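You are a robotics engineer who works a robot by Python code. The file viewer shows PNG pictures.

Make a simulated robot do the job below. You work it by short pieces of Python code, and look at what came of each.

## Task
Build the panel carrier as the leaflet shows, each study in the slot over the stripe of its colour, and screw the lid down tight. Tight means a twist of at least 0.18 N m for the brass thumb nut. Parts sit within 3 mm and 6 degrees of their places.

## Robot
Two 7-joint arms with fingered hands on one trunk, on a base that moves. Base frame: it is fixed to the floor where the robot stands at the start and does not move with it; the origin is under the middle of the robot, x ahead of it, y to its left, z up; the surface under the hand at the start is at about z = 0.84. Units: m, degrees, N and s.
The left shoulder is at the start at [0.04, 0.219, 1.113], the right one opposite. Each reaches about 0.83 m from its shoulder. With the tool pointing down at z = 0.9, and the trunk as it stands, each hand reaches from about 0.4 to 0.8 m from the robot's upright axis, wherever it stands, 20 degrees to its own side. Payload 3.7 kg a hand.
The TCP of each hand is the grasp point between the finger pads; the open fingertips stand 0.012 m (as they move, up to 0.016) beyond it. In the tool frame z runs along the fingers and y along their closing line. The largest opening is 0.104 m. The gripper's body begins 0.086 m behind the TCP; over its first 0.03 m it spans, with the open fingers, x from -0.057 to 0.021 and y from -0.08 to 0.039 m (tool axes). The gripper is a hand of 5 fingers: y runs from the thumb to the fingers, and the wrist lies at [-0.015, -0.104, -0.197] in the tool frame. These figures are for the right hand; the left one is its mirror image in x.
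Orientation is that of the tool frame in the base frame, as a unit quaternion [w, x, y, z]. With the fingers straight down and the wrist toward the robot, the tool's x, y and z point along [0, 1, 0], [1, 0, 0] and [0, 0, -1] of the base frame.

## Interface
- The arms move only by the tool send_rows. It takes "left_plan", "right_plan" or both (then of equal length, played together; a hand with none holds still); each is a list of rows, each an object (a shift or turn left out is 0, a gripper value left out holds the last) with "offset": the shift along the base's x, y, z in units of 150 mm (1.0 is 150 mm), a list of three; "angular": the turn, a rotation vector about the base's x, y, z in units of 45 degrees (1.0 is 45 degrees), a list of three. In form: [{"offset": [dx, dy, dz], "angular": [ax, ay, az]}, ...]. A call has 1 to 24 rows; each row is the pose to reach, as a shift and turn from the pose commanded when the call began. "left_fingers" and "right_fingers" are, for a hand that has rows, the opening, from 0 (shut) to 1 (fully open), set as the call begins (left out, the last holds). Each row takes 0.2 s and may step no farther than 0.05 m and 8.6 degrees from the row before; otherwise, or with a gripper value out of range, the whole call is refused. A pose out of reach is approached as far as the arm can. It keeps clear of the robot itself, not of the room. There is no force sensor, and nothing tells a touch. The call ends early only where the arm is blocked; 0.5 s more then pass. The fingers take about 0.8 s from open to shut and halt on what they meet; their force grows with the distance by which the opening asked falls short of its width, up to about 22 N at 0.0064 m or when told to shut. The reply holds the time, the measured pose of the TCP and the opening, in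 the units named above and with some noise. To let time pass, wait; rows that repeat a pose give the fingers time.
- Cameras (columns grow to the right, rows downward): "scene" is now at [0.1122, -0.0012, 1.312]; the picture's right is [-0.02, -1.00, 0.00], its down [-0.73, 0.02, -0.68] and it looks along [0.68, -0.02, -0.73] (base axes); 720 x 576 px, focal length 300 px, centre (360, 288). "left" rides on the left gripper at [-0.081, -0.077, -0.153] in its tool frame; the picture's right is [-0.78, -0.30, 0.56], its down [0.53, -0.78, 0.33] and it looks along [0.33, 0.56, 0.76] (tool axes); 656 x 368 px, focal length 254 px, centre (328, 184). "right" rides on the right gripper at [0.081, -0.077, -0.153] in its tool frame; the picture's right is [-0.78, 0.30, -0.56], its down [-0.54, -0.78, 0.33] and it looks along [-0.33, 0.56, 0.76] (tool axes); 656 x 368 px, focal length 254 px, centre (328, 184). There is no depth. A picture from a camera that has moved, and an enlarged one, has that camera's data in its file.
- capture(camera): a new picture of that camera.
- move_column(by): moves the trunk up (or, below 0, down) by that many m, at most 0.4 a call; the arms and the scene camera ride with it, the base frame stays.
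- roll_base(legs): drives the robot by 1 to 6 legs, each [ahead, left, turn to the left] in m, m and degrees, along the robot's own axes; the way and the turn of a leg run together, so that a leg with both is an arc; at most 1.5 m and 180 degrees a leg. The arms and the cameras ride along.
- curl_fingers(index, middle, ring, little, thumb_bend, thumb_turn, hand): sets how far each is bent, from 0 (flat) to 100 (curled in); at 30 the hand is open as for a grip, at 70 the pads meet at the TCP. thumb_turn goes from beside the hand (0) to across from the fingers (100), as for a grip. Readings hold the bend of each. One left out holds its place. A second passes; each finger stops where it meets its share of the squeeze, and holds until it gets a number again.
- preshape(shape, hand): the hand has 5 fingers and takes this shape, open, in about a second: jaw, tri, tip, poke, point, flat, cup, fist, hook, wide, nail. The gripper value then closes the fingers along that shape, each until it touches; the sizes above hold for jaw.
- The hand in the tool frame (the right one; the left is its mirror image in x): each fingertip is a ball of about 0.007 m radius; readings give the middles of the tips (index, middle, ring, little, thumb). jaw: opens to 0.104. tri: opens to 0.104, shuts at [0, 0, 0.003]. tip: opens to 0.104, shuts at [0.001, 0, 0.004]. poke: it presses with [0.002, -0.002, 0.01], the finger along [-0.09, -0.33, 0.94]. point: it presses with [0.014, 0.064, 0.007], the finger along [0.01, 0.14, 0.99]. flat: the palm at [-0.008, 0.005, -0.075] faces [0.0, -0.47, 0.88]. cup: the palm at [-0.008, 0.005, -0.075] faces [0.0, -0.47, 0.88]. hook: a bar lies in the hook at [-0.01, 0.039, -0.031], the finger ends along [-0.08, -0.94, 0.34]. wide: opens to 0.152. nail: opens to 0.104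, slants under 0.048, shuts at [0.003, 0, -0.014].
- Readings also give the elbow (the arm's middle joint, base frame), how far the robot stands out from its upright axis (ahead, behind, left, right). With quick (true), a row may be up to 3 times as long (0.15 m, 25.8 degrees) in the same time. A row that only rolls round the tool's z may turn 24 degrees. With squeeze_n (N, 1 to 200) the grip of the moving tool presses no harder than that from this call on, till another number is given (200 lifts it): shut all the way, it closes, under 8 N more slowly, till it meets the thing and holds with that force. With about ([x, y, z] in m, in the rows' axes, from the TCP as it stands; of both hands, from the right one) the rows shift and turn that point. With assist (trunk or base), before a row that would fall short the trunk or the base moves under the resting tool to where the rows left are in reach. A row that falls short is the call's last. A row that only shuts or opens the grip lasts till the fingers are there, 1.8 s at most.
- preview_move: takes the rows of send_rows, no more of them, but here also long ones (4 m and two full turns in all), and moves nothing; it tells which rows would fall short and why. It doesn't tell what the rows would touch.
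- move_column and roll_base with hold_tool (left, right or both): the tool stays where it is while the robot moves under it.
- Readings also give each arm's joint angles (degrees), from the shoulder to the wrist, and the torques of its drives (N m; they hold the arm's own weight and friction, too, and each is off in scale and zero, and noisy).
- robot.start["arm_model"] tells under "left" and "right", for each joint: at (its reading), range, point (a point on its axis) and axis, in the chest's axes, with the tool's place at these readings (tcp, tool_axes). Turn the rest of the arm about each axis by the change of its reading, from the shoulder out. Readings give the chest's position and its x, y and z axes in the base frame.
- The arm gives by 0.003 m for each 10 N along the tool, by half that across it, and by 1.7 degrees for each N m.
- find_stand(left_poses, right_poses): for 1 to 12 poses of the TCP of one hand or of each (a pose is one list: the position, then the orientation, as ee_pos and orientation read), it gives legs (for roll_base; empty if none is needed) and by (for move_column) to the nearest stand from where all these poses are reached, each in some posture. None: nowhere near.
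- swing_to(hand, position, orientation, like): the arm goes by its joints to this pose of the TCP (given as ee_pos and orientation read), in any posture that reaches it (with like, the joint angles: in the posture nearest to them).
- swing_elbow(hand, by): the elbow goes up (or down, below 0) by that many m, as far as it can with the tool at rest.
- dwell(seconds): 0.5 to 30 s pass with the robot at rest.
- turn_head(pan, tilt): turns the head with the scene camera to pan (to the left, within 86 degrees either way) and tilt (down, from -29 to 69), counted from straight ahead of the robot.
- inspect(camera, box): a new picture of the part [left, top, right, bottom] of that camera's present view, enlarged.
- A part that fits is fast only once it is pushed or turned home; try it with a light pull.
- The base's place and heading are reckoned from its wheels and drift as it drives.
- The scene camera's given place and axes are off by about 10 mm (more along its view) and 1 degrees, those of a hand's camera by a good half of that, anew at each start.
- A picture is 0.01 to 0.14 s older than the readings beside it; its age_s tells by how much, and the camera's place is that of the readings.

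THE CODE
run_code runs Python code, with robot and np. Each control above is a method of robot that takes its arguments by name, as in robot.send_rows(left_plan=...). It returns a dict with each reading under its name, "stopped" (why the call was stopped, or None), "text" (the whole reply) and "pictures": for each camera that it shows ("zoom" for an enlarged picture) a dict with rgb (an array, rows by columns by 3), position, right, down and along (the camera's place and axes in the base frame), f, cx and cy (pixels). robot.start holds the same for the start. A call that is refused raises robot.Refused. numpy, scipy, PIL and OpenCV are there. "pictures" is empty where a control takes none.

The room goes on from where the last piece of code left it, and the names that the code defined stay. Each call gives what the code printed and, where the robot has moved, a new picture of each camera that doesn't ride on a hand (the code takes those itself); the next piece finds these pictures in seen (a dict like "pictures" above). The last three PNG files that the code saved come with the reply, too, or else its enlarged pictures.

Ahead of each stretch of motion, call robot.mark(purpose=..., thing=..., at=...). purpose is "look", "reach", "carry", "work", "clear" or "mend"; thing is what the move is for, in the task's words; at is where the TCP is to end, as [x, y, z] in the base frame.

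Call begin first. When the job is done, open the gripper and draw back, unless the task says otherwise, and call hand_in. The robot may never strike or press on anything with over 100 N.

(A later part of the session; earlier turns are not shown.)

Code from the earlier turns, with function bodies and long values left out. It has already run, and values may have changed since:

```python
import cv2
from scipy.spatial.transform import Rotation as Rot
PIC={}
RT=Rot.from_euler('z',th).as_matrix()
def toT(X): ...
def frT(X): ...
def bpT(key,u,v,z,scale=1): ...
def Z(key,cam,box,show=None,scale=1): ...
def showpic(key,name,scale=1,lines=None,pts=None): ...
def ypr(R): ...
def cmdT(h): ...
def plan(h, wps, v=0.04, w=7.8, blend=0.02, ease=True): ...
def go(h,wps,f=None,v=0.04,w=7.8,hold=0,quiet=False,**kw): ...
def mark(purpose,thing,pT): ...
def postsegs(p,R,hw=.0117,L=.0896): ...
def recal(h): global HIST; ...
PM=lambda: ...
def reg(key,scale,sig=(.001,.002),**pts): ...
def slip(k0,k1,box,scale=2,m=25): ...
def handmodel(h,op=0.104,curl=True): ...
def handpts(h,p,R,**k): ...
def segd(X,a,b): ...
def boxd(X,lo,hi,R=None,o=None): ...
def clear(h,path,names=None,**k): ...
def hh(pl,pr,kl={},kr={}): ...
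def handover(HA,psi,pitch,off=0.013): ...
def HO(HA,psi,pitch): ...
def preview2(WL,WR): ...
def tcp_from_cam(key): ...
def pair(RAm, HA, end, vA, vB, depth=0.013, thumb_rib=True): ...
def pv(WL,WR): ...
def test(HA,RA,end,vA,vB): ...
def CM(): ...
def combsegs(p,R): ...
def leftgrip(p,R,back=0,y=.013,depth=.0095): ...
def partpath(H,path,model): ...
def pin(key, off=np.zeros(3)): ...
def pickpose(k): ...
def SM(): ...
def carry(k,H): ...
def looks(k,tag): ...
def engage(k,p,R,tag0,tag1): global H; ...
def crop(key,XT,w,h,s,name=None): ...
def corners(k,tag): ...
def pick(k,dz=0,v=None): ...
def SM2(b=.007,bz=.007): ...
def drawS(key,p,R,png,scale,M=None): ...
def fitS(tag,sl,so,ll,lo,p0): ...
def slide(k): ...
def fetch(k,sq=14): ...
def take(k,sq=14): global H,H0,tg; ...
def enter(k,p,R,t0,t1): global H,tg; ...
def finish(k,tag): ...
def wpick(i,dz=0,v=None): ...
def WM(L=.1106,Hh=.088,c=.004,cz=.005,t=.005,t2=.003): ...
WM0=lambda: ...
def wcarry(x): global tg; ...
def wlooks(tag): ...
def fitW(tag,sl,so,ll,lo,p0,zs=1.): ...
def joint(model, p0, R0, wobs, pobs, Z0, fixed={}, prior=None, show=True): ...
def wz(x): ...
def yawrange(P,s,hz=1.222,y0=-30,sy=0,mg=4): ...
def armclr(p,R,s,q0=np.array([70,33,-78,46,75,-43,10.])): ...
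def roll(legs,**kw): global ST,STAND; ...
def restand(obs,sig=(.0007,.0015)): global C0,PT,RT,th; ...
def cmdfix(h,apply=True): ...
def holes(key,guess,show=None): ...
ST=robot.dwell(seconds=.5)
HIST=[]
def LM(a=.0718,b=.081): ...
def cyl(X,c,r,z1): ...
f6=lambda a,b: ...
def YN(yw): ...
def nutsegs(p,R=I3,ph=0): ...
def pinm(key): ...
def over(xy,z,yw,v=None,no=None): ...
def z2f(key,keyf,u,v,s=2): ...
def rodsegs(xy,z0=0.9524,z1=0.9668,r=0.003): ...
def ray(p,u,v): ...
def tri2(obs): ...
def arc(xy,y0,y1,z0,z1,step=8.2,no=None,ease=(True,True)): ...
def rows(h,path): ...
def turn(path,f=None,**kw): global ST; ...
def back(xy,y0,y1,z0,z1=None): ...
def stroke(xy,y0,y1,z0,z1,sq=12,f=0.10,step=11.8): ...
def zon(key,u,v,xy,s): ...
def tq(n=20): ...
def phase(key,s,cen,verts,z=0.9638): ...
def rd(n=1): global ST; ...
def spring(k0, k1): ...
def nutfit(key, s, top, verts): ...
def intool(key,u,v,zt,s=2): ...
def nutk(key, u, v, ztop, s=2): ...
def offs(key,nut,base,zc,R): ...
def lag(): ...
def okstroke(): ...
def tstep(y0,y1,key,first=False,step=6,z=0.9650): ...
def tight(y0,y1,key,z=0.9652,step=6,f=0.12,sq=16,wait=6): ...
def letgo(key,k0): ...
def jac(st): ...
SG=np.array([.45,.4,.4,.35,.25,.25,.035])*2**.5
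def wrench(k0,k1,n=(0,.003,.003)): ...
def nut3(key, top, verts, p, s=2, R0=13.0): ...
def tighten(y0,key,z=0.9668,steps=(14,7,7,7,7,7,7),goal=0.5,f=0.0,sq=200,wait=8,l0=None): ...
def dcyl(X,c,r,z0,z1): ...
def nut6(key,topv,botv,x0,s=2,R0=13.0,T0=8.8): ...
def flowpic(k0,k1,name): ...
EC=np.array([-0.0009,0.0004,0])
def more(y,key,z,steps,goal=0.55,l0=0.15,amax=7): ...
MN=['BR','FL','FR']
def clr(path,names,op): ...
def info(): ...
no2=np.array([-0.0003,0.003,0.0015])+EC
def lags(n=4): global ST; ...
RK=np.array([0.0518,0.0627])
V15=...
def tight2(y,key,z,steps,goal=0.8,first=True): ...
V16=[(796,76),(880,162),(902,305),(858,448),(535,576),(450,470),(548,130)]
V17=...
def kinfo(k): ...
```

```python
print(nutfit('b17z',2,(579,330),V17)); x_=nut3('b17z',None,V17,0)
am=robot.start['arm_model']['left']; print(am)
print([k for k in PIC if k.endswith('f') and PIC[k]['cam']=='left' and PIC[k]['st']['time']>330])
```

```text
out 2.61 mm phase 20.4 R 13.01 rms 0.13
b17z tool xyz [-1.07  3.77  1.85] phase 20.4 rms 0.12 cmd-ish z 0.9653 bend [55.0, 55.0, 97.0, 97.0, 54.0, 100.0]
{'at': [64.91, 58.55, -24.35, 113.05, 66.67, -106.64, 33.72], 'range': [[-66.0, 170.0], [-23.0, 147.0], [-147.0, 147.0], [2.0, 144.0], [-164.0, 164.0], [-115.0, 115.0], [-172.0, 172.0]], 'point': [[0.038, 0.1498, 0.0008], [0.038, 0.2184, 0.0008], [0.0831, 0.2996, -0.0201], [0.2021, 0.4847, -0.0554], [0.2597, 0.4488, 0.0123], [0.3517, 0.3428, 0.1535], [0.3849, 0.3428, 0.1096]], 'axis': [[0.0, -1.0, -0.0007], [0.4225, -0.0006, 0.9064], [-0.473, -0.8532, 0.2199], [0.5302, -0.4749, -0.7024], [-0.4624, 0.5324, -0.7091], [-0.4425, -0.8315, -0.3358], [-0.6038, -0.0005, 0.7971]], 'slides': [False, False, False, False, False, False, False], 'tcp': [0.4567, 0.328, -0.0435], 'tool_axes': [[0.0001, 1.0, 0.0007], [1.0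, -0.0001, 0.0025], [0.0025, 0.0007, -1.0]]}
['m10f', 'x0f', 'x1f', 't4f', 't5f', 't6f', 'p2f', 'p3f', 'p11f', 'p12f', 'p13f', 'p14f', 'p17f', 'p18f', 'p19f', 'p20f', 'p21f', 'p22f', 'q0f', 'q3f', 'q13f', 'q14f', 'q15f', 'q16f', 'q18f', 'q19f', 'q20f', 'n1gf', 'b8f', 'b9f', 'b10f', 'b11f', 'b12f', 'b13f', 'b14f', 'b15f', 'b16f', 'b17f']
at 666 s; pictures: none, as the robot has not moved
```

```python
print(SG)
for a_,b_ in [('t4f','t5f'),('t5f','t6f'),('p11f','p12f'),('p13f','p14f'),('p17f','p18f'),('p19f','p20f'),('p21f','p22f'),('q13f','q14f'),('q19f','q20f'),('b13f','b14f'),('b16f','b17f')]:
    print(a_,b_,PIC[a_]['st']['time'],PIC[b_]['st']['time'],PIC[a_]['st']['left_opening'],PIC[b_]['st']['left_opening'])
    try: wrench(a_,b_); spring(a_,b_)
    except Exception as e: print(e)
print(jac(PIC['b16f']['st']).round(3))
```

```text
[0.6364 0.5657 0.5657 0.495  0.3536 0.3536 0.0495]
t4f t5f 398.0 398.8 0.0179 0.0171
t4f dtau [-0.46 -0.01  0.45  0.51  0.47 -0.64  0.15] F [-2.6 -0.9 -1.5] M [-0.01 -0.02 -0.05] sd [1.19 1.21 1.31 0.14 0.15 0.12] res [ 0.7  0.  -0.8  0.5 -0.2  0.5  0.  -0.1 -0.2]
159 rot deg [-1.417  2.761 -6.356] cam shift [21.61 22.36  9.99] med res 7.22 => twist 3.739
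t5f t6f 398.8 400.1 0.0171 0.0395
t5f dtau [ 0.07 -0.51  0.39  0.29  0.17  0.02 -0.23] F [ 0.3  0.7 -0.3] M [-0.02 -0.    0.29] sd [1.25 1.09 1.25 0.14 0.15 0.11] res [ 0.2 -0.1 -0.1  0.1 -0.3 -0.   0.  -0.1 -0. ]
191 rot deg [ 0.145  0.04  -0.806] cam shift [1.08 0.19 0.41] med res 0.33 => twist 0.474
p11f p12f 459.8 461.3 0.0161 0.012
p11f dtau [-0.87 -0.3   0.18  0.01  0.05  0.24 -0.05] F [0.6 1.5 1.8] M [-0.02  0.    0.03] sd [1.15 1.44 1.63 0.15 0.15 0.12] res [ 0.8 -0.3 -0.6  0.1 -0.3 -0.1  0.1 -0.1  0. ]
219 rot deg [ 0.105 -1.458 -2.428] cam shift [-18.77  16.17  -6.4 ] med res 19.61 => twist 1.428
p13f p14f 462.6 463.9 0.0119 0.0106
p13f dtau [-0.08  2.26 -0.16 -0.83 -1.34 -2.64  0.15] F [-7.7 -6.8 -3.9] M [ 0.09 -0.1   0.19] sd [1.26 1.04 1.4  0.14 0.14 0.11] res [ 0.8  1.7 -1.7  0.5  1.6  1.5 -0.3  0.6 -0.7]
149 rot deg [  0.518  -0.784 -13.618] cam shift [17.15 11.94 18.33] med res 7.9 => twist 8.01
p17f p18f 472.8 474.1 0.0177 0.0396
p17f dtau [-1.74 -0.58 -1.28  1.2   0.55 -1.41  0.  ] F [-4.5 -1.5  0.9] M [ 0.03 -0.05  0.2 ] sd [1.15 1.45 1.64 0.15 0.15 0.12] res [ 0.2  0.7 -0.5  0.8 -0.5  0.9 -0.   0.2 -0.3]
248 rot deg [ 0.129  0.215 -0.163] cam shift [-1.53 -0.05 -0.34] med res 0.08 => twist 0.096
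p19f p20f 477.3 478.6 0.0165 0.0393
p19f dtau [-1.36 -0.55 -0.39  1.03  0.43 -1.11  0.  ] F [-3.4  1.7 -0.2] M [-0.01 -0.04  0.21] sd [1.27 1.05 1.4  0.14 0.14 0.11] res [ 0.7  0.5 -0.7  0.7 -0.   0.7 -0.  -0.  -0.2]
225 rot deg [ 0.086  0.169 -0.13 ] cam shift [-0.04 -0.09 -0.08] med res 0.11 => twist 0.076
p21f p22f 482.4 483.7 0.0178 0.0392
p21f dtau [-0.72  0.7  -1.   -0.41 -0.15 -1.53 -0.03] F [-4.7 -1.1 -0.6] M [-0.04 -0.04  0.27] sd [1.23 1.05 1.36 0.14 0.14 0.11] res [ 0.4  0.8 -0.1  1.3 -0.5  0.8  0.  -0.3 -0.3]
160 rot deg [ 0.11   0.067 -0.518] cam shift [0.26 0.84 0.93] med res 0.25 => twist 0.305
q13f q14f 553.6 554.9 0.0191 0.0362
q13f dtau [-1.54  0.46 -1.33  0.55  0.   -1.87  0.09] F [-6.1 -0.1  0.2] M [-0.01 -0.05  0.19] sd [1.26 0.97 1.34 0.14 0.14 0.11] res [ 0.7  0.7 -0.6  1.1 -0.   1.  -0.  -0.1 -0.3]
215 rot deg [ 0.562  0.117 -0.888] cam shift [-0.03  0.46  0.47] med res 0.39 => twist 0.522
q19f q20f 578.4 579.7 0.0168 0.0389
q19f dtau [-0.42  0.09  0.12  0.81  0.5  -1.15 -0.07] F [-3.8 -0.9 -2.3] M [-0.02 -0.03  0.28] sd [1.24 1.09 1.4  0.14 0.15 0.11] res [ 0.7  0.1 -0.6  0.7 -0.4  0.5  0.  -0.2 -0.2]
202 rot deg [ 0.131  0.047 -1.339] cam shift [2.07 1.08 0.59] med res 0.21 => twist 0.787
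b13f b14f 656.4 657.8 0.0179 0.0384
b13f dtau [-0.09  0.54 -0.3  -0.21 -0.78 -1.27 -0.09] F [-3.5  1.5 -1.5] M [-0.   -0.07  0.36] sd [0.98 1.44 1.22 0.15 0.13 0.11] res [ 0.4  0.9 -0.7  0.7  0.9  0.7 -0.1 -0.  -0.5]
146 rot deg [ 0.08   0.006 -0.879] cam shift [1.29 0.55 0.22] med res 0.25 => twist 0.517
b16f b17f 664.5 665.8 0.0164 0.0387
b16f dtau [-0.22  1.31 -1.05 -0.91 -1.14 -1.47 -0.03] F [-5.5  0.2 -1. ] M [-0.01 -0.07  0.35] sd [1.03 1.37 1.22 0.15 0.13 0.11] res [ 0.3  1.2 -0.3  1.2  0.7  0.8 -0.1 -0.  -0.5]
139 rot deg [ 0.27   0.039 -0.235] cam shift [0.32 1.79 0.51] med res 0.24 => twist 0.138
[[ 0.073 -0.231 -0.466  0.959  0.284  0.009]
 [-0.439 -0.162 -0.004  0.01  -0.003 -1.   ]
 [ 0.24  -0.022 -0.198  0.091  0.996 -0.002]
 [ 0.123  0.211  0.02  -0.193  0.02   0.981]
 [ 0.158  0.135 -0.06  -0.675  0.723 -0.147]
 [ 0.157 -0.132  0.082  0.702  0.569 -0.428]
 [-0.035  0.012 -0.009 -0.    -0.602 -0.799]]
at 666 s; pictures: none, as the robot has not moved
```

```python
showpic('b16f','a.png',2)
Z('b17s','scene',[200,280,380,424])
a=PIC['b16s']['rgb'].astype('uint8'); b=PIC['b17s']['rgb'].astype('uint8')
g0=cv2.cvtColor(a,cv2.COLOR_RGB2GRAY); g1=cv2.cvtColor(b,cv2.COLOR_RGB2GRAY)
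pts=np.array([(180,480),(745,474),(772,91),(247,401),(685,397),(715,106),(208,692),(838,685),(859,14),(932,126),(972,398),(278,630),(776,625),(557,22)],dtype='float32')/1.5
p1,s,e=cv2.calcOpticalFlowPyrLK(g0,g1,pts.reshape(-1,1,2),None,winSize=(21,21),maxLevel=2)
print((p1[:,0]-pts).round(2).tolist())
showpic('b17s','b.png',1.5)
```

```text
[[2.5, -1.1100000143051147], [2.7200000286102295, -0.8100000023841858], [2.140000104904175, -1.0499999523162842], [2.6500000953674316, -0.8899999856948853], [2.5799999237060547, -0.6600000262260437], [2.2799999713897705, -0.5], [2.009999990463257, -0.8299999833106995], [1.9700000286102295, -0.38999998569488525], [0.7300000190734863, -0.05999999865889549], [1.25, -0.17000000178813934], [2.0799999237060547, -0.20000000298023224], [1.9800000190734863, -0.7300000190734863], [1.909999966621399, -0.6600000262260437], [1.6299999952316284, -0.23999999463558197]]
at 666 s; pictures: a.png, b.png
```

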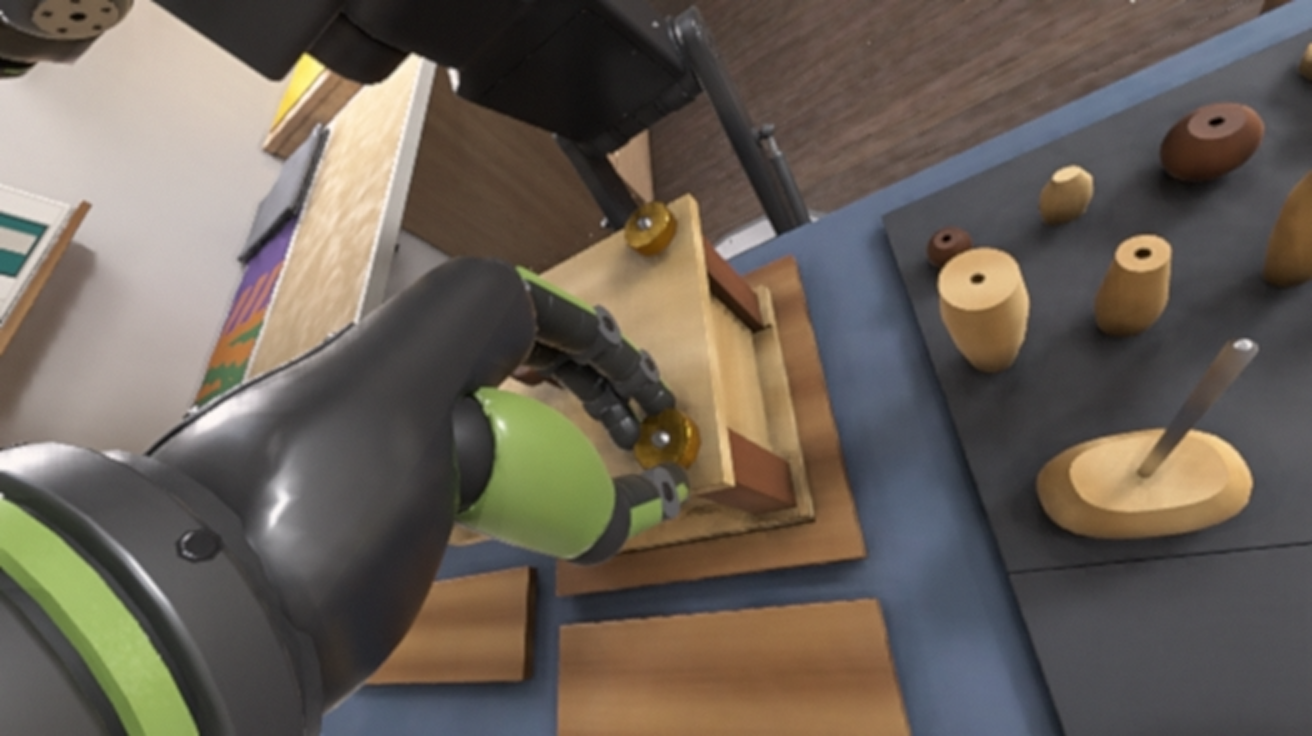

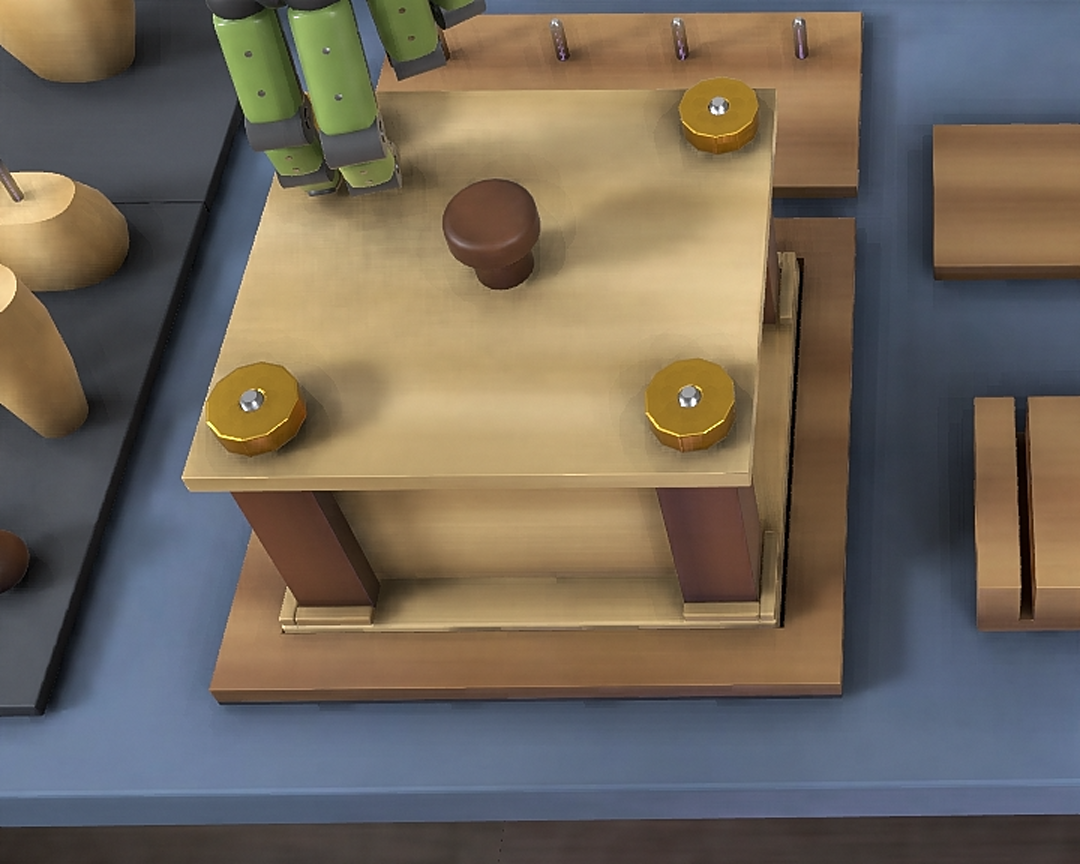

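```python
from PIL import Image as _I
def mosaic(keys,fn,cols=2):
    ims=[PIC[k]['rgb'].astype('uint8') for k in keys]; rws=[np.hstack(ims[i:i+cols]) for i in range(0,len(ims),cols)]
    _I.fromarray(np.vstack(rws)).save(fn)
mosaic(['q17z','q18z','q19z','q20z'],'a.png')
mosaic(['p17z','p18z','p19z','p20z','p21z','p22z'],'b.png')
print([k for k in PIC if k[0]=='t' and k.endswith('z')])
for k in [k for k in PIC if k[0]=='t' and k.endswith('z')]: kinfo(k)
```

```text
['t0z', 't1z', 't2z', 't3z', 't4z', 't5z']
t0z 393.1 [ 0.0506 -0.0575  0.9666] [-54.7   -1.03  -0.24] 0.0393 [55.0, 54.0] 55.0 [[-9.0, 26.6, 3.6], [8.5, 27.4, 3.8], [0.8, -27.8, 3.3]] [-0.59, -0.05, 0.59, 0.11]
t1z 394.4 [ 0.0498 -0.0567  0.9674] [-54.7   -1.08  -0.39] 0.0179 [59.0, 59.0] 66.0 [[-9.2, 20.0, 4.0], [7.4, 20.5, 3.5], [0.5, -15.1, 3.2]] [-1.31, -0.03, 0.7, -0.01]
t2z 395.4 [ 0.0496 -0.0575  0.9653] [-54.85  -0.98  -0.34] 0.0181 [61.0, 62.0] 65.0 [[-8.8, 17.8, 3.8], [8.7, 17.6, 3.1], [-1.0, -12.7, 2.9]] [-1.31, -0.32, 1.34, 0.1]
t3z 397.0 [ 0.0508 -0.0577  0.9636] [-74.42  -1.47  -0.29] 0.018 [60.0, 62.0] 65.0 [[-8.3, 18.5, 4.1], [9.2, 17.7, 4.0], [-3.8, -11.8, 2.0]] [0.77, 0.55, 0.11, 0.06]
t4z 398.0 [ 0.0505 -0.0579  0.9636] [-86.18  -1.56  -0.38] 0.0179 [61.0, 62.0] 66.0 [[-8.3, 18.5, 4.1], [9.2, 17.7, 4.0], [-4.6, -12.6, 3.7]] [0.33, 0.74, -0.34, -0.02]
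t5z 398.8 [ 0.0503 -0.0581  0.9637] [-94.04  -1.66  -0.63] 0.0171 [61.0, 62.0] 66.0 [[-8.0, 18.6, 4.1], [9.2, 17.7, 4.0], [-3.2, -13.2, 3.4]] [-0.18, 0.27, 0.3, -0.17]
at 666 s; pictures: a.png, b.png
```

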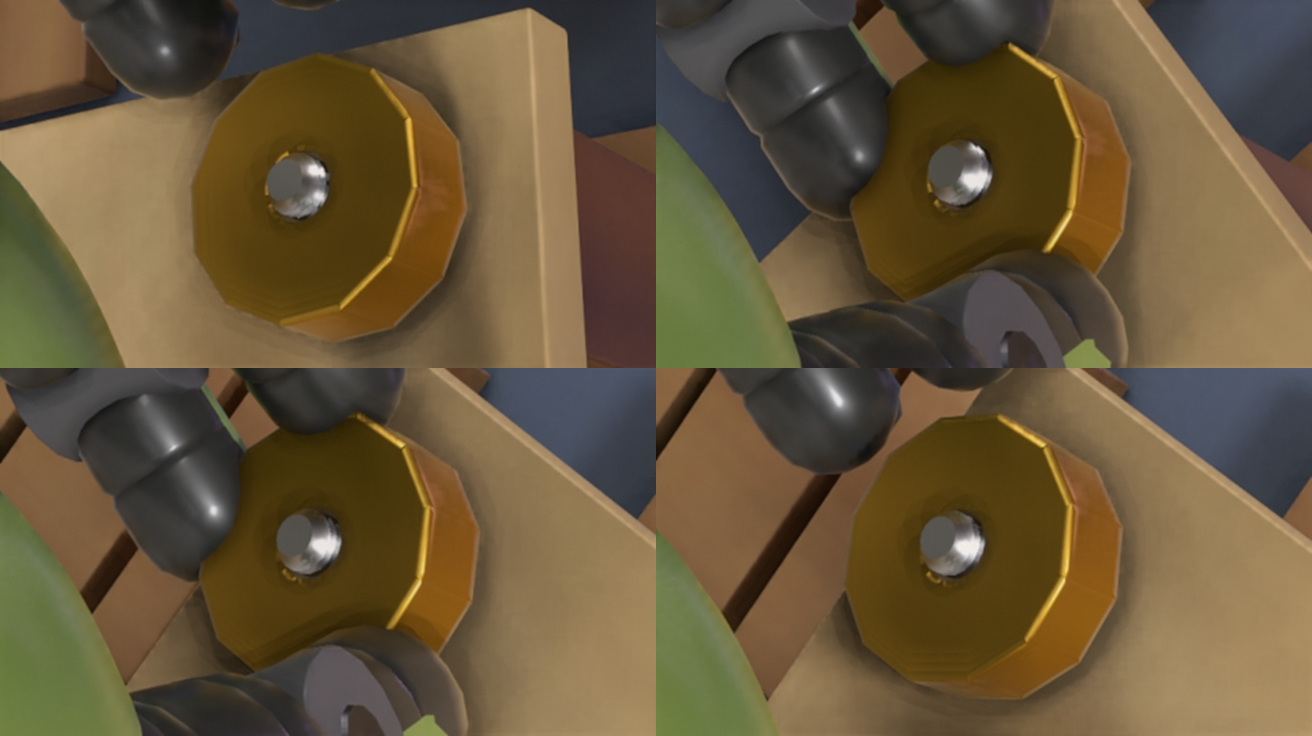

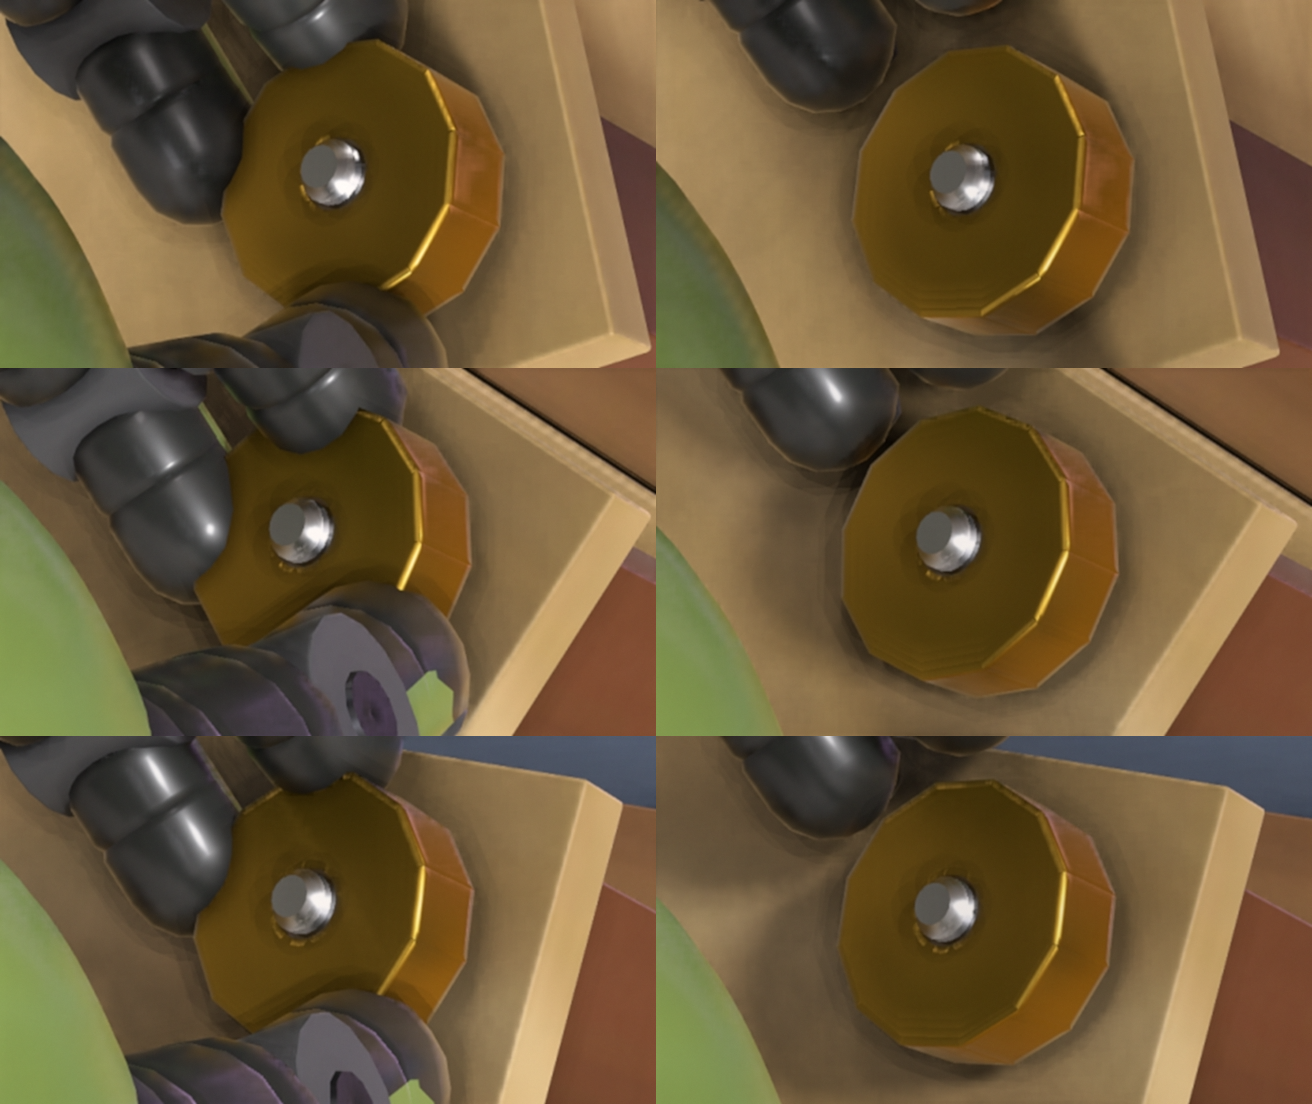

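```python
RFR=(np.array([-0.0539,-0.0584,0.9659])+YN(-117)@no2)[:2]; print(RFR)
MN.append('BL') if 'BL' not in MN else None
c0,_=cmdT('left')
W=[((c0[0],c0[1],0.992),YN(-164),0.014),((0.03,0.035,1.012),YN(-148)),((-0.028,-0.032,1.012),YN(-105)),over(RFR,0.992,-90,0.03,no=no2),over(RFR,0.9665,-90,0.011,no=no2)]
path=plan('left',W); print(len(path),pv(W,None))
for p in path: print(toT(p[0]).round(3), ypr(RT.T@p[1]).round(0), clr([p],['box','mrod','tops','knob','mnuts'],0.038))
```

```text
[-0.0565 -0.0609]
15 every row is in reach
[0.055 0.062 0.973] [-164.   -1.    0.] {'box': 8, 'mrod': 71, 'tops': 1, 'knob': 33, 'mnuts': 1}
[0.055 0.062 0.987] [-164.   -1.    0.] {'box': 22, 'mrod': 75, 'tops': 9, 'knob': 36, 'mnuts': 12}
[0.048 0.054 0.998] [-159.   -1.    0.] {'box': 32, 'mrod': 88, 'tops': 18, 'knob': 28, 'mnuts': 21}
[0.036 0.041 1.007] [-152.   -1.    0.] {'box': 41, 'mrod': 107, 'tops': 26, 'knob': 20, 'mnuts': 29}
[0.025 0.029 1.012] [-144.   -1.    0.] {'box': 46, 'mrod': 124, 'tops': 31, 'knob': 19, 'mnuts': 34}
[0.015 0.017 1.012] [-137.   -1.   -0.] {'box': 46, 'mrod': 139, 'tops': 35, 'knob': 19, 'mnuts': 38}
[0.004 0.005 1.012] [-129.   -1.    0.] {'box': 46, 'mrod': 152, 'tops': 44, 'knob': 19, 'mnuts': 45}
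[-0.006 -0.007  1.012] [-121.   -1.    0.] {'box': 46, 'mrod': 165, 'tops': 46, 'knob': 19, 'mnuts': 48}
[-0.016 -0.018  1.012] [-114.   -1.    0.] {'box': 46, 'mrod': 179, 'tops': 37, 'knob': 18, 'mnuts': 39}
[-0.026 -0.03   1.012] [-106.   -1.    0.] {'box': 46, 'mrod': 194, 'tops': 32, 'knob': 18, 'mnuts': 35}
[-0.04  -0.043  1.003] [-99.  -1.   0.] {'box': 37, 'mrod': 209, 'tops': 23, 'knob': 21, 'mnuts': 26}
[-0.054 -0.056  0.993] [-91.  -1.   0.] {'box': 27, 'mrod': 226, 'tops': 14, 'knob': 36, 'mnuts': 17}
[-0.055 -0.057  0.983] [-90.  -1.   0.] {'box': 17, 'mrod': 225, 'tops': 6, 'knob': 37, 'mnuts': 8}
[-0.055 -0.057  0.972] [-90.  -1.   0.] {'box': 6, 'mrod': 221, 'tops': 1, 'knob': 35, 'mnuts': 1}
[-0.055 -0.057  0.966] [-90.  -1.   0.] {'box': 0, 'mrod': 219, 'tops': 1, 'knob': 33, 'mnuts': 0}
at 666 s; pictures: scene
```

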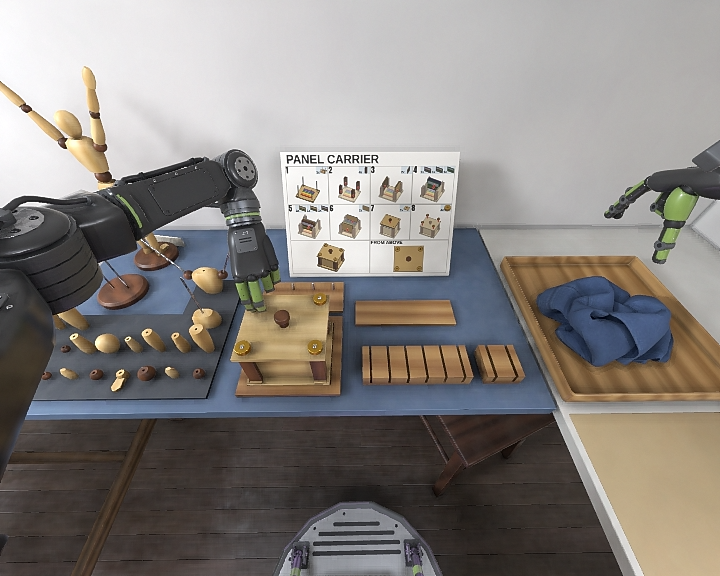

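```python
RFR=np.array([-0.0563,-0.0604])
W[-2]=over(RFR,0.992,-90,0.03,no=no2); W[-1]=over(RFR,0.9665,-90,0.011,no=no2)
mark('reach','brass thumb nut',W[-1][0])
go('left',W,f=0.40)
Z('r1z','left',[295,200,365,245],'a.png',2); Z('r1f','left',[0,0,656,368]); print(ST['left_joint torques'])
Z('r1s','scene',[200,280,380,424],'b.png',1.5)
```

```text
left T [-0.0548 -0.0572  0.9663] ypr [-90.   -1.2  -0.4] err mm [ 0.3 -0.3 -0.2] deg [-0.02  0.4  -0.01] open 0.0394 q [99.3, 44.4, -112.6, 112.3, 113.4, -39.1, -37.0] t 669.2
[10.83, 0.17, 5.8, -0.31, 0.27, 0.82, 0.1]
at 669 s; pictures: scene, a.png, b.png
```

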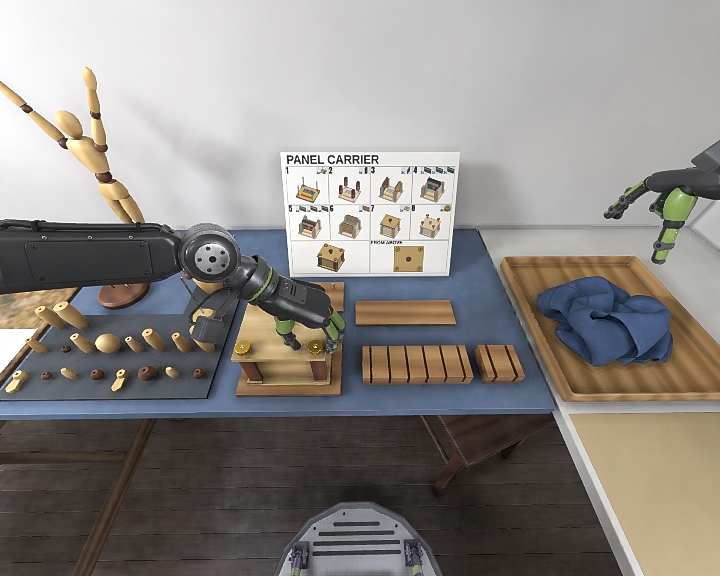

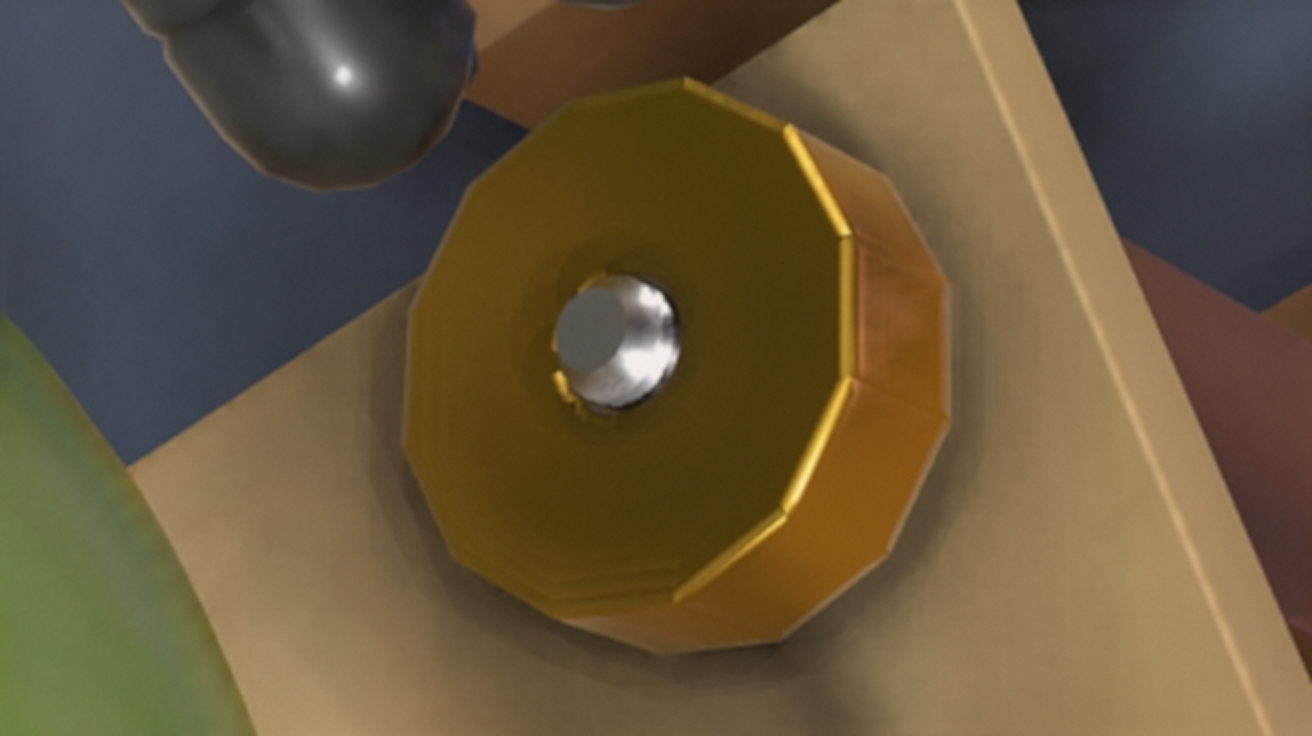

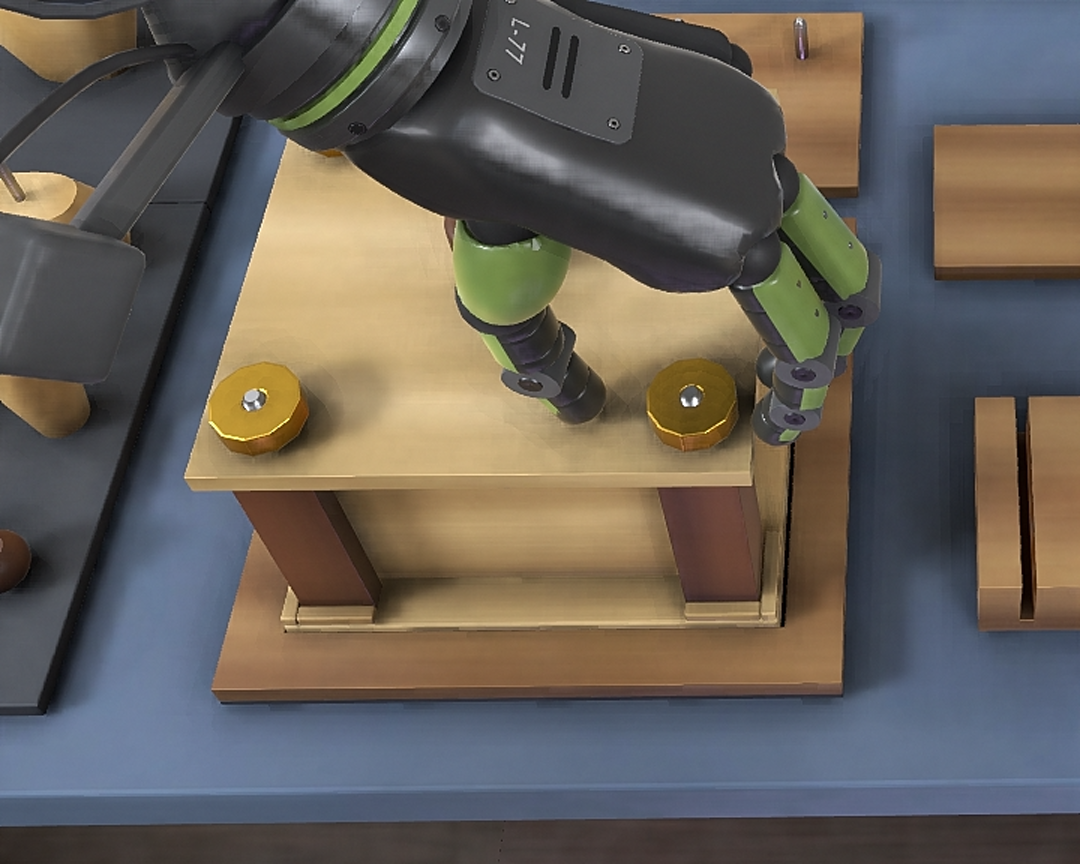

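```python
Vr=[(686,76),(792,122),(856,234),(856,380),(790,515),(677,603),(555,617),(453,559),(403,446),(408,312),(468,187),(568,102)]
print(nutfit('r1z',2,(590,330),Vr)); x_=nut3('r1z',None,Vr,0)
c,Rc=cmdT('left'); k=(c+Rc@(x_[:3]*1e-3+EC)); print('cmd',k)
RK=(k[:2]*0.7+RFR*0.3); zg=float(np.clip(k[2]+0.0013,0.9658,0.967)); print(RK,zg)
mark('work','brass thumb nut',over(RK,zg,-120,no=no2)[0])
y=tight2(-90,'r2',zg,(15,7,7),goal=0.85)
```

```text
out 2.62 mm phase 22.8 R 13.14 rms 0.09
r1z tool xyz [-2.07  2.9   0.89] phase 22.8 rms 0.09 cmd-ish z 0.9663 bend [54.0, 54.0, 95.0, 96.0, 56.0, 100.0]
cmd [-0.0581 -0.0603  0.9657]
[-0.0575 -0.0603] 0.9669759832966079
left T [-0.0541 -0.0569  0.9675] ypr [-104.8   -1.5   -0.1] err mm [1.4 0.4 0.5] deg [-0.25  0.19  0.16] open 0.0149 q [96.0, 41.9, -107.6, 106.0, 123.3, -49.9, -57.1] t 672.1
   yaw -105 lag 0.16 asym 2.1 gap 30.1 thumb x -3.6 tq [11.19, 0.65, 5.56, 0.54, 0.92, -0.42, 0.09] [62.0, 64.0, 100.0, 100.0, 65.0, 100.0]
left T [-0.0542 -0.0592  0.9664] ypr [-111.6   -1.5   -0. ] err mm [ 0.9 -1.6 -0.6] deg [-0.26  0.14  0.4 ] open 0.0149 q [94.2, 40.3, -105.2, 102.8, 125.6, -55.1, -64.5] t 672.9
   yaw -112 lag 0.40 asym 2.1 gap 29.0 thumb x -4.0 tq [11.06, 0.63, 5.59, 0.75, 1.11, -0.7, 0.09] [62.0, 64.0, 100.0, 100.0, 65.0, 100.0]
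left T [-0.0536 -0.0594  0.9673] ypr [-118.3   -1.4   -0.1] err mm [ 1.2 -1.5  0.3] deg [-0.13  0.16  0.73] open 0.0148 q [92.9, 38.1, -103.5, 99.6, 127.2, -60.5, -70.8] t 673.7
   yaw -119 lag 0.73 asym 2.2 gap 29.0 thumb x -4.0 tq [10.87, 0.76, 5.43, 0.98, 1.12, -0.81, 0.01] [61.0, 65.0, 100.0, 100.0, 65.0, 100.0]
at 674 s; pictures: scene, a.png
```

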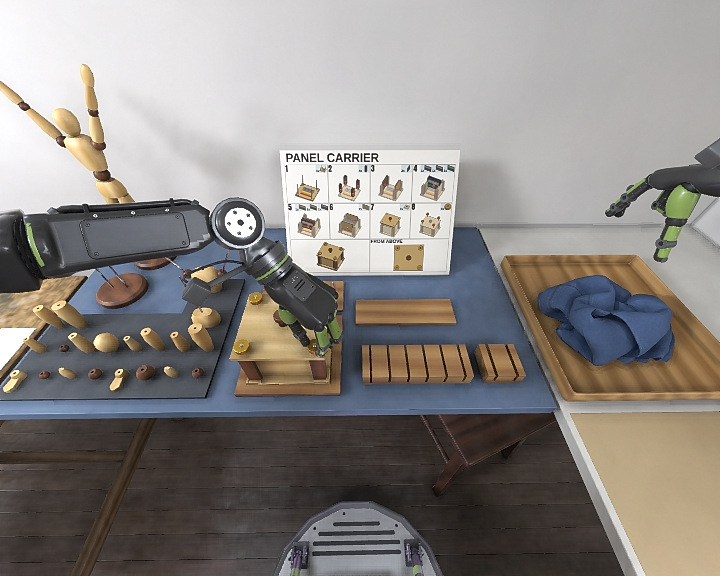

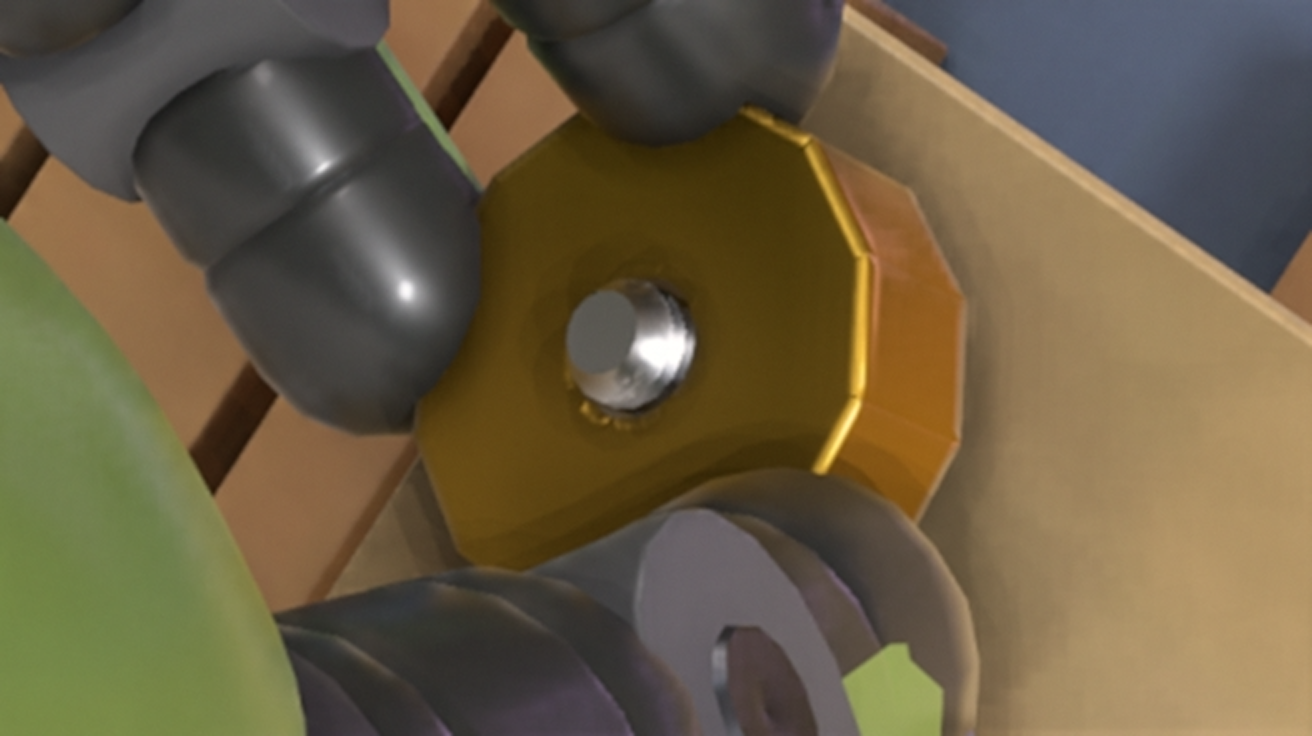

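```python
Vr2=[(810,138),(872,256),(865,402),(463,560),(417,440),(487,186)]
print(nutfit('r2z',2,(601,332),Vr2))
letgo('r3','r2'); print(lag()); wrench('r2f','r3f')
```

```text
out 3.02 mm phase 21.6 R 13.22 rms 0.20
left T [-0.0543 -0.0594  0.9664] ypr [-118.8   -1.3   -0.3] err mm [ 0.5 -1.5 -0.6] deg [0.06 0.32 0.15] open 0.0383 q [92.9, 37.9, -103.5, 99.4, 127.3, -61.0, -71.1] t 675.2
   tq [11.97, 1.07, 5.59, 0.06, 0.75, 0.32, 0.09]
226 rot deg [ 0.139  0.09  -0.523] cam shift [0.01 0.05 0.16] med res 0.1 => twist 0.308
(np.float64(0.14697832617517217), array([ 0.5438, -1.5495, -0.576 ]))
r2f dtau [-1.1  -0.31 -0.16  0.92  0.37 -1.13 -0.08] F [-3.5  0.  -0.6] M [-0.02 -0.03  0.28] sd [1.25 1.08 1.38 0.14 0.15 0.11] res [ 0.8  0.2 -0.8  0.7 -0.2  0.7 -0.  -0.1 -0.2]
at 675 s; pictures: scene, b.png
```

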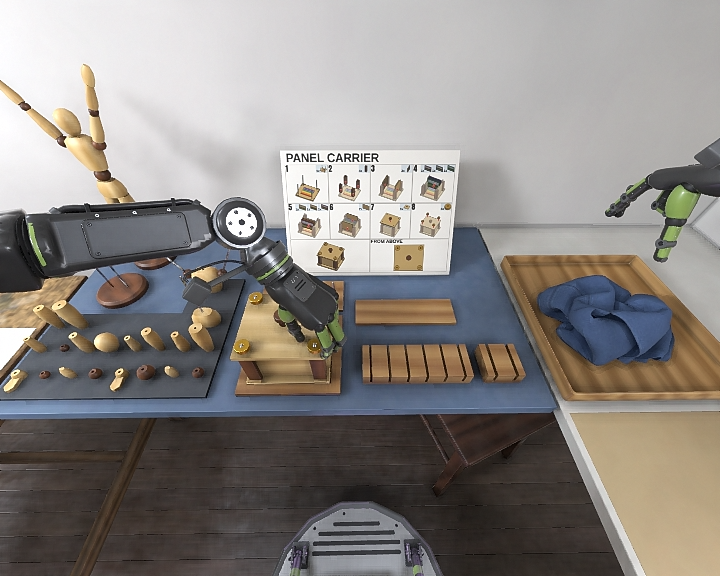

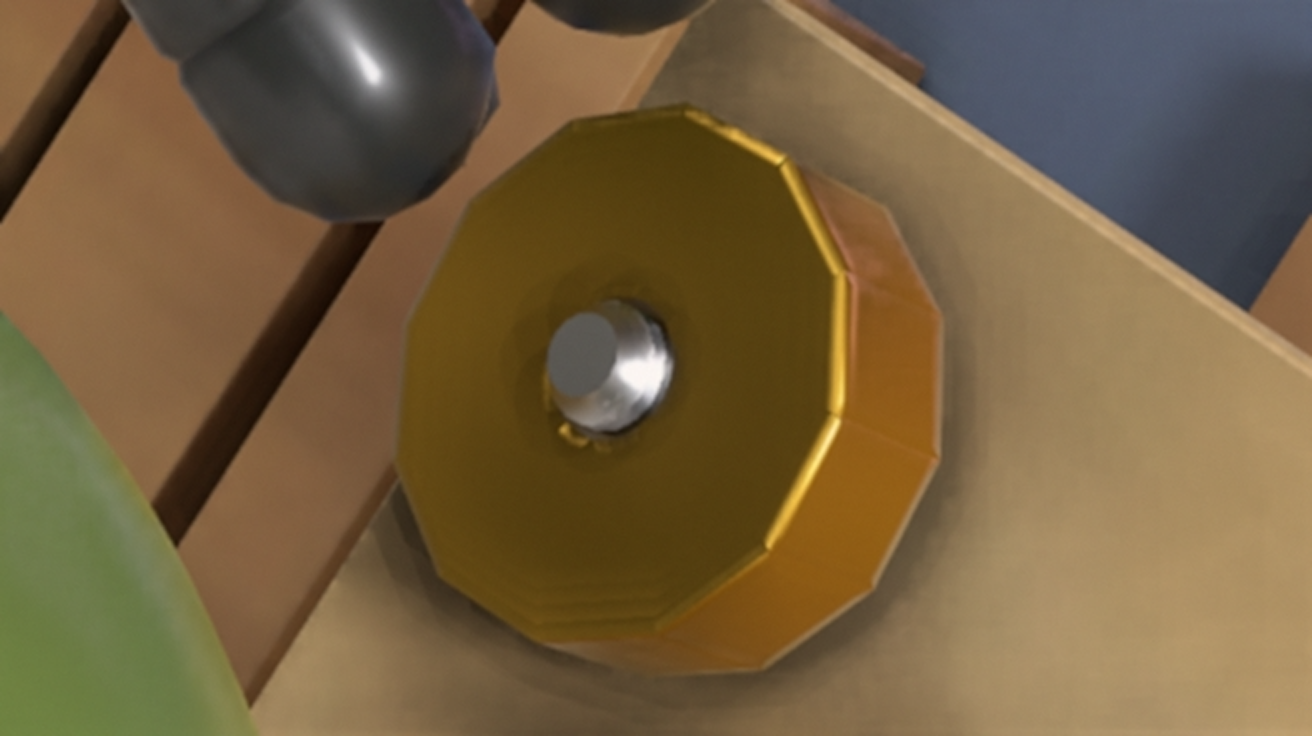

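```python
Vr3=[(686,103),(787,155),(850,270),(843,417),(771,550),(657,636),(535,642),(438,576),(396,463),(405,325),(470,203),(570,122)]
print(nutfit('r3z',2,(582,354),Vr3)); x_=nut3('r3z',None,Vr3,0)
c,Rc=cmdT('left'); k=(c+Rc@(x_[:3]*1e-3+EC)); print('cmd',k)
d=bpT('r1s',254,397,0.9668,1.5)-bpT('r1s',691,394,0.9668,1.5); print(d)
RFL=np.array([-0.0572,-0.0604])+d[:2]; print(RFL)
RFL=(RFL+np.array([-0.0555,0.0612]))/2
W=[((c[0],c[1],0.991),YN(-119),0.014),((-0.058,-0.03,1.0),YN(-114)),((-0.058,0.035,1.0),YN(-104)),over(RFL,0.991,-100,0.03,no=no2),over(RFL,0.9668,-100,0.011,no=no2)]
path=plan('left',W); print(len(path),pv(W,None))
for p in path: print(toT(p[0]).round(3), ypr(RT.T@p[1]).round(0), clr([p],['box','mrod','tops','knob','mnuts','mann'],0.04))
```

```text
out 2.63 mm phase 21.4 R 13.09 rms 0.10
r3z tool xyz [-0.82  2.4   1.62] phase 21.4 rms 0.09 cmd-ish z 0.9664 bend [55.0, 56.0, 96.0, 97.0, 55.0, 100.0]
cmd [-0.0577 -0.0595  0.9654]
[ 0.0004  0.124  -0.    ]
[-0.0568  0.0636]
9 every row is in reach
[-0.055 -0.058  0.973] [-119.   -1.    0.] {'box': 7, 'mrod': 194, 'tops': 2, 'knob': 24, 'mnuts': 2, 'mann': 184}
[-0.055 -0.058  0.986] [-119.   -1.    0.] {'box': 20, 'mrod': 202, 'tops': 10, 'knob': 27, 'mnuts': 12, 'mann': 190}
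[-0.057 -0.036  0.998] [-115.   -1.   -0.] {'box': 32, 'mrod': 208, 'tops': 18, 'knob': 24, 'mnuts': 21, 'mann': 173}
[-0.058  0.     1.   ] [-109.   -1.    0.] {'box': 34, 'mrod': 200, 'tops': 27, 'knob': 32, 'mnuts': 29, 'mann': 140}
[-0.058  0.037  1.   ] [-104.   -1.    0.] {'box': 33, 'mrod': 195, 'tops': 18, 'knob': 33, 'mnuts': 21, 'mann': 108}
[-0.055  0.063  0.992] [-100.   -1.    0.] {'box': 27, 'mrod': 185, 'tops': 16, 'knob': 36, 'mnuts': 18, 'mann': 82}
[-0.054  0.066  0.982] [-100.   -1.    0.] {'box': 17, 'mrod': 181, 'tops': 7, 'knob': 36, 'mnuts': 9, 'mann': 73}
[-0.054  0.066  0.972] [-100.   -1.    0.] {'box': 7, 'mrod': 177, 'tops': 3, 'knob': 35, 'mnuts': 2, 'mann': 68}
[-0.054  0.066  0.967] [-100.   -1.    0.] {'box': 2, 'mrod': 176, 'tops': 3, 'knob': 33, 'mnuts': 2, 'mann': 66}
at 675 s; pictures: scene
```

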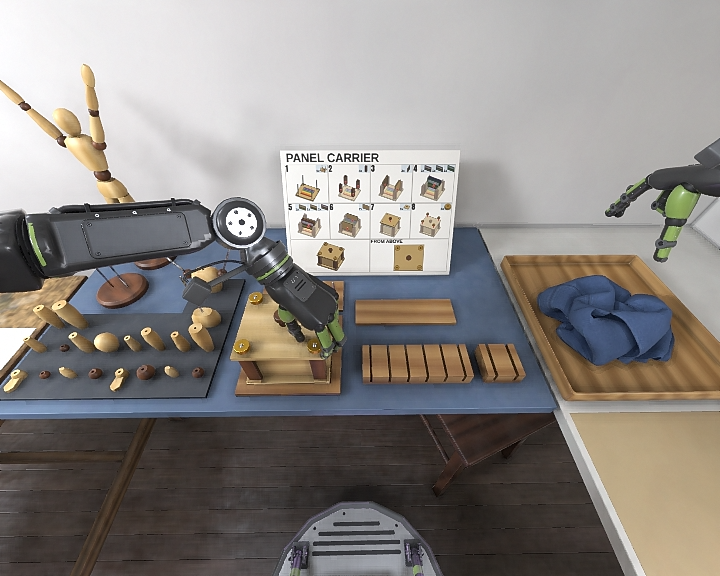

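```python
mark('reach','brass thumb nut',W[-1][0])
go('left',W,f=0.40,v=0.03)
Z('s1z','left',[295,200,365,245],'a.png',2); Z('s1f','left',[0,0,656,368]); print(ST['left_joint torques'])
```

```text
left T [-0.0544  0.0662  0.9663] ypr [-99.8  -1.5  -0.2] err mm [ 0.   0.6 -0.5] deg [-0.24  0.23  0.2 ] open 0.0417 q [95.2, 61.0, -106.6, 106.5, 125.4, -58.7, -68.5] t 677.7
[9.11, -0.07, 5.6, 0.19, 0.9, 0.17, 0.06]
at 678 s; pictures: scene, a.png
```

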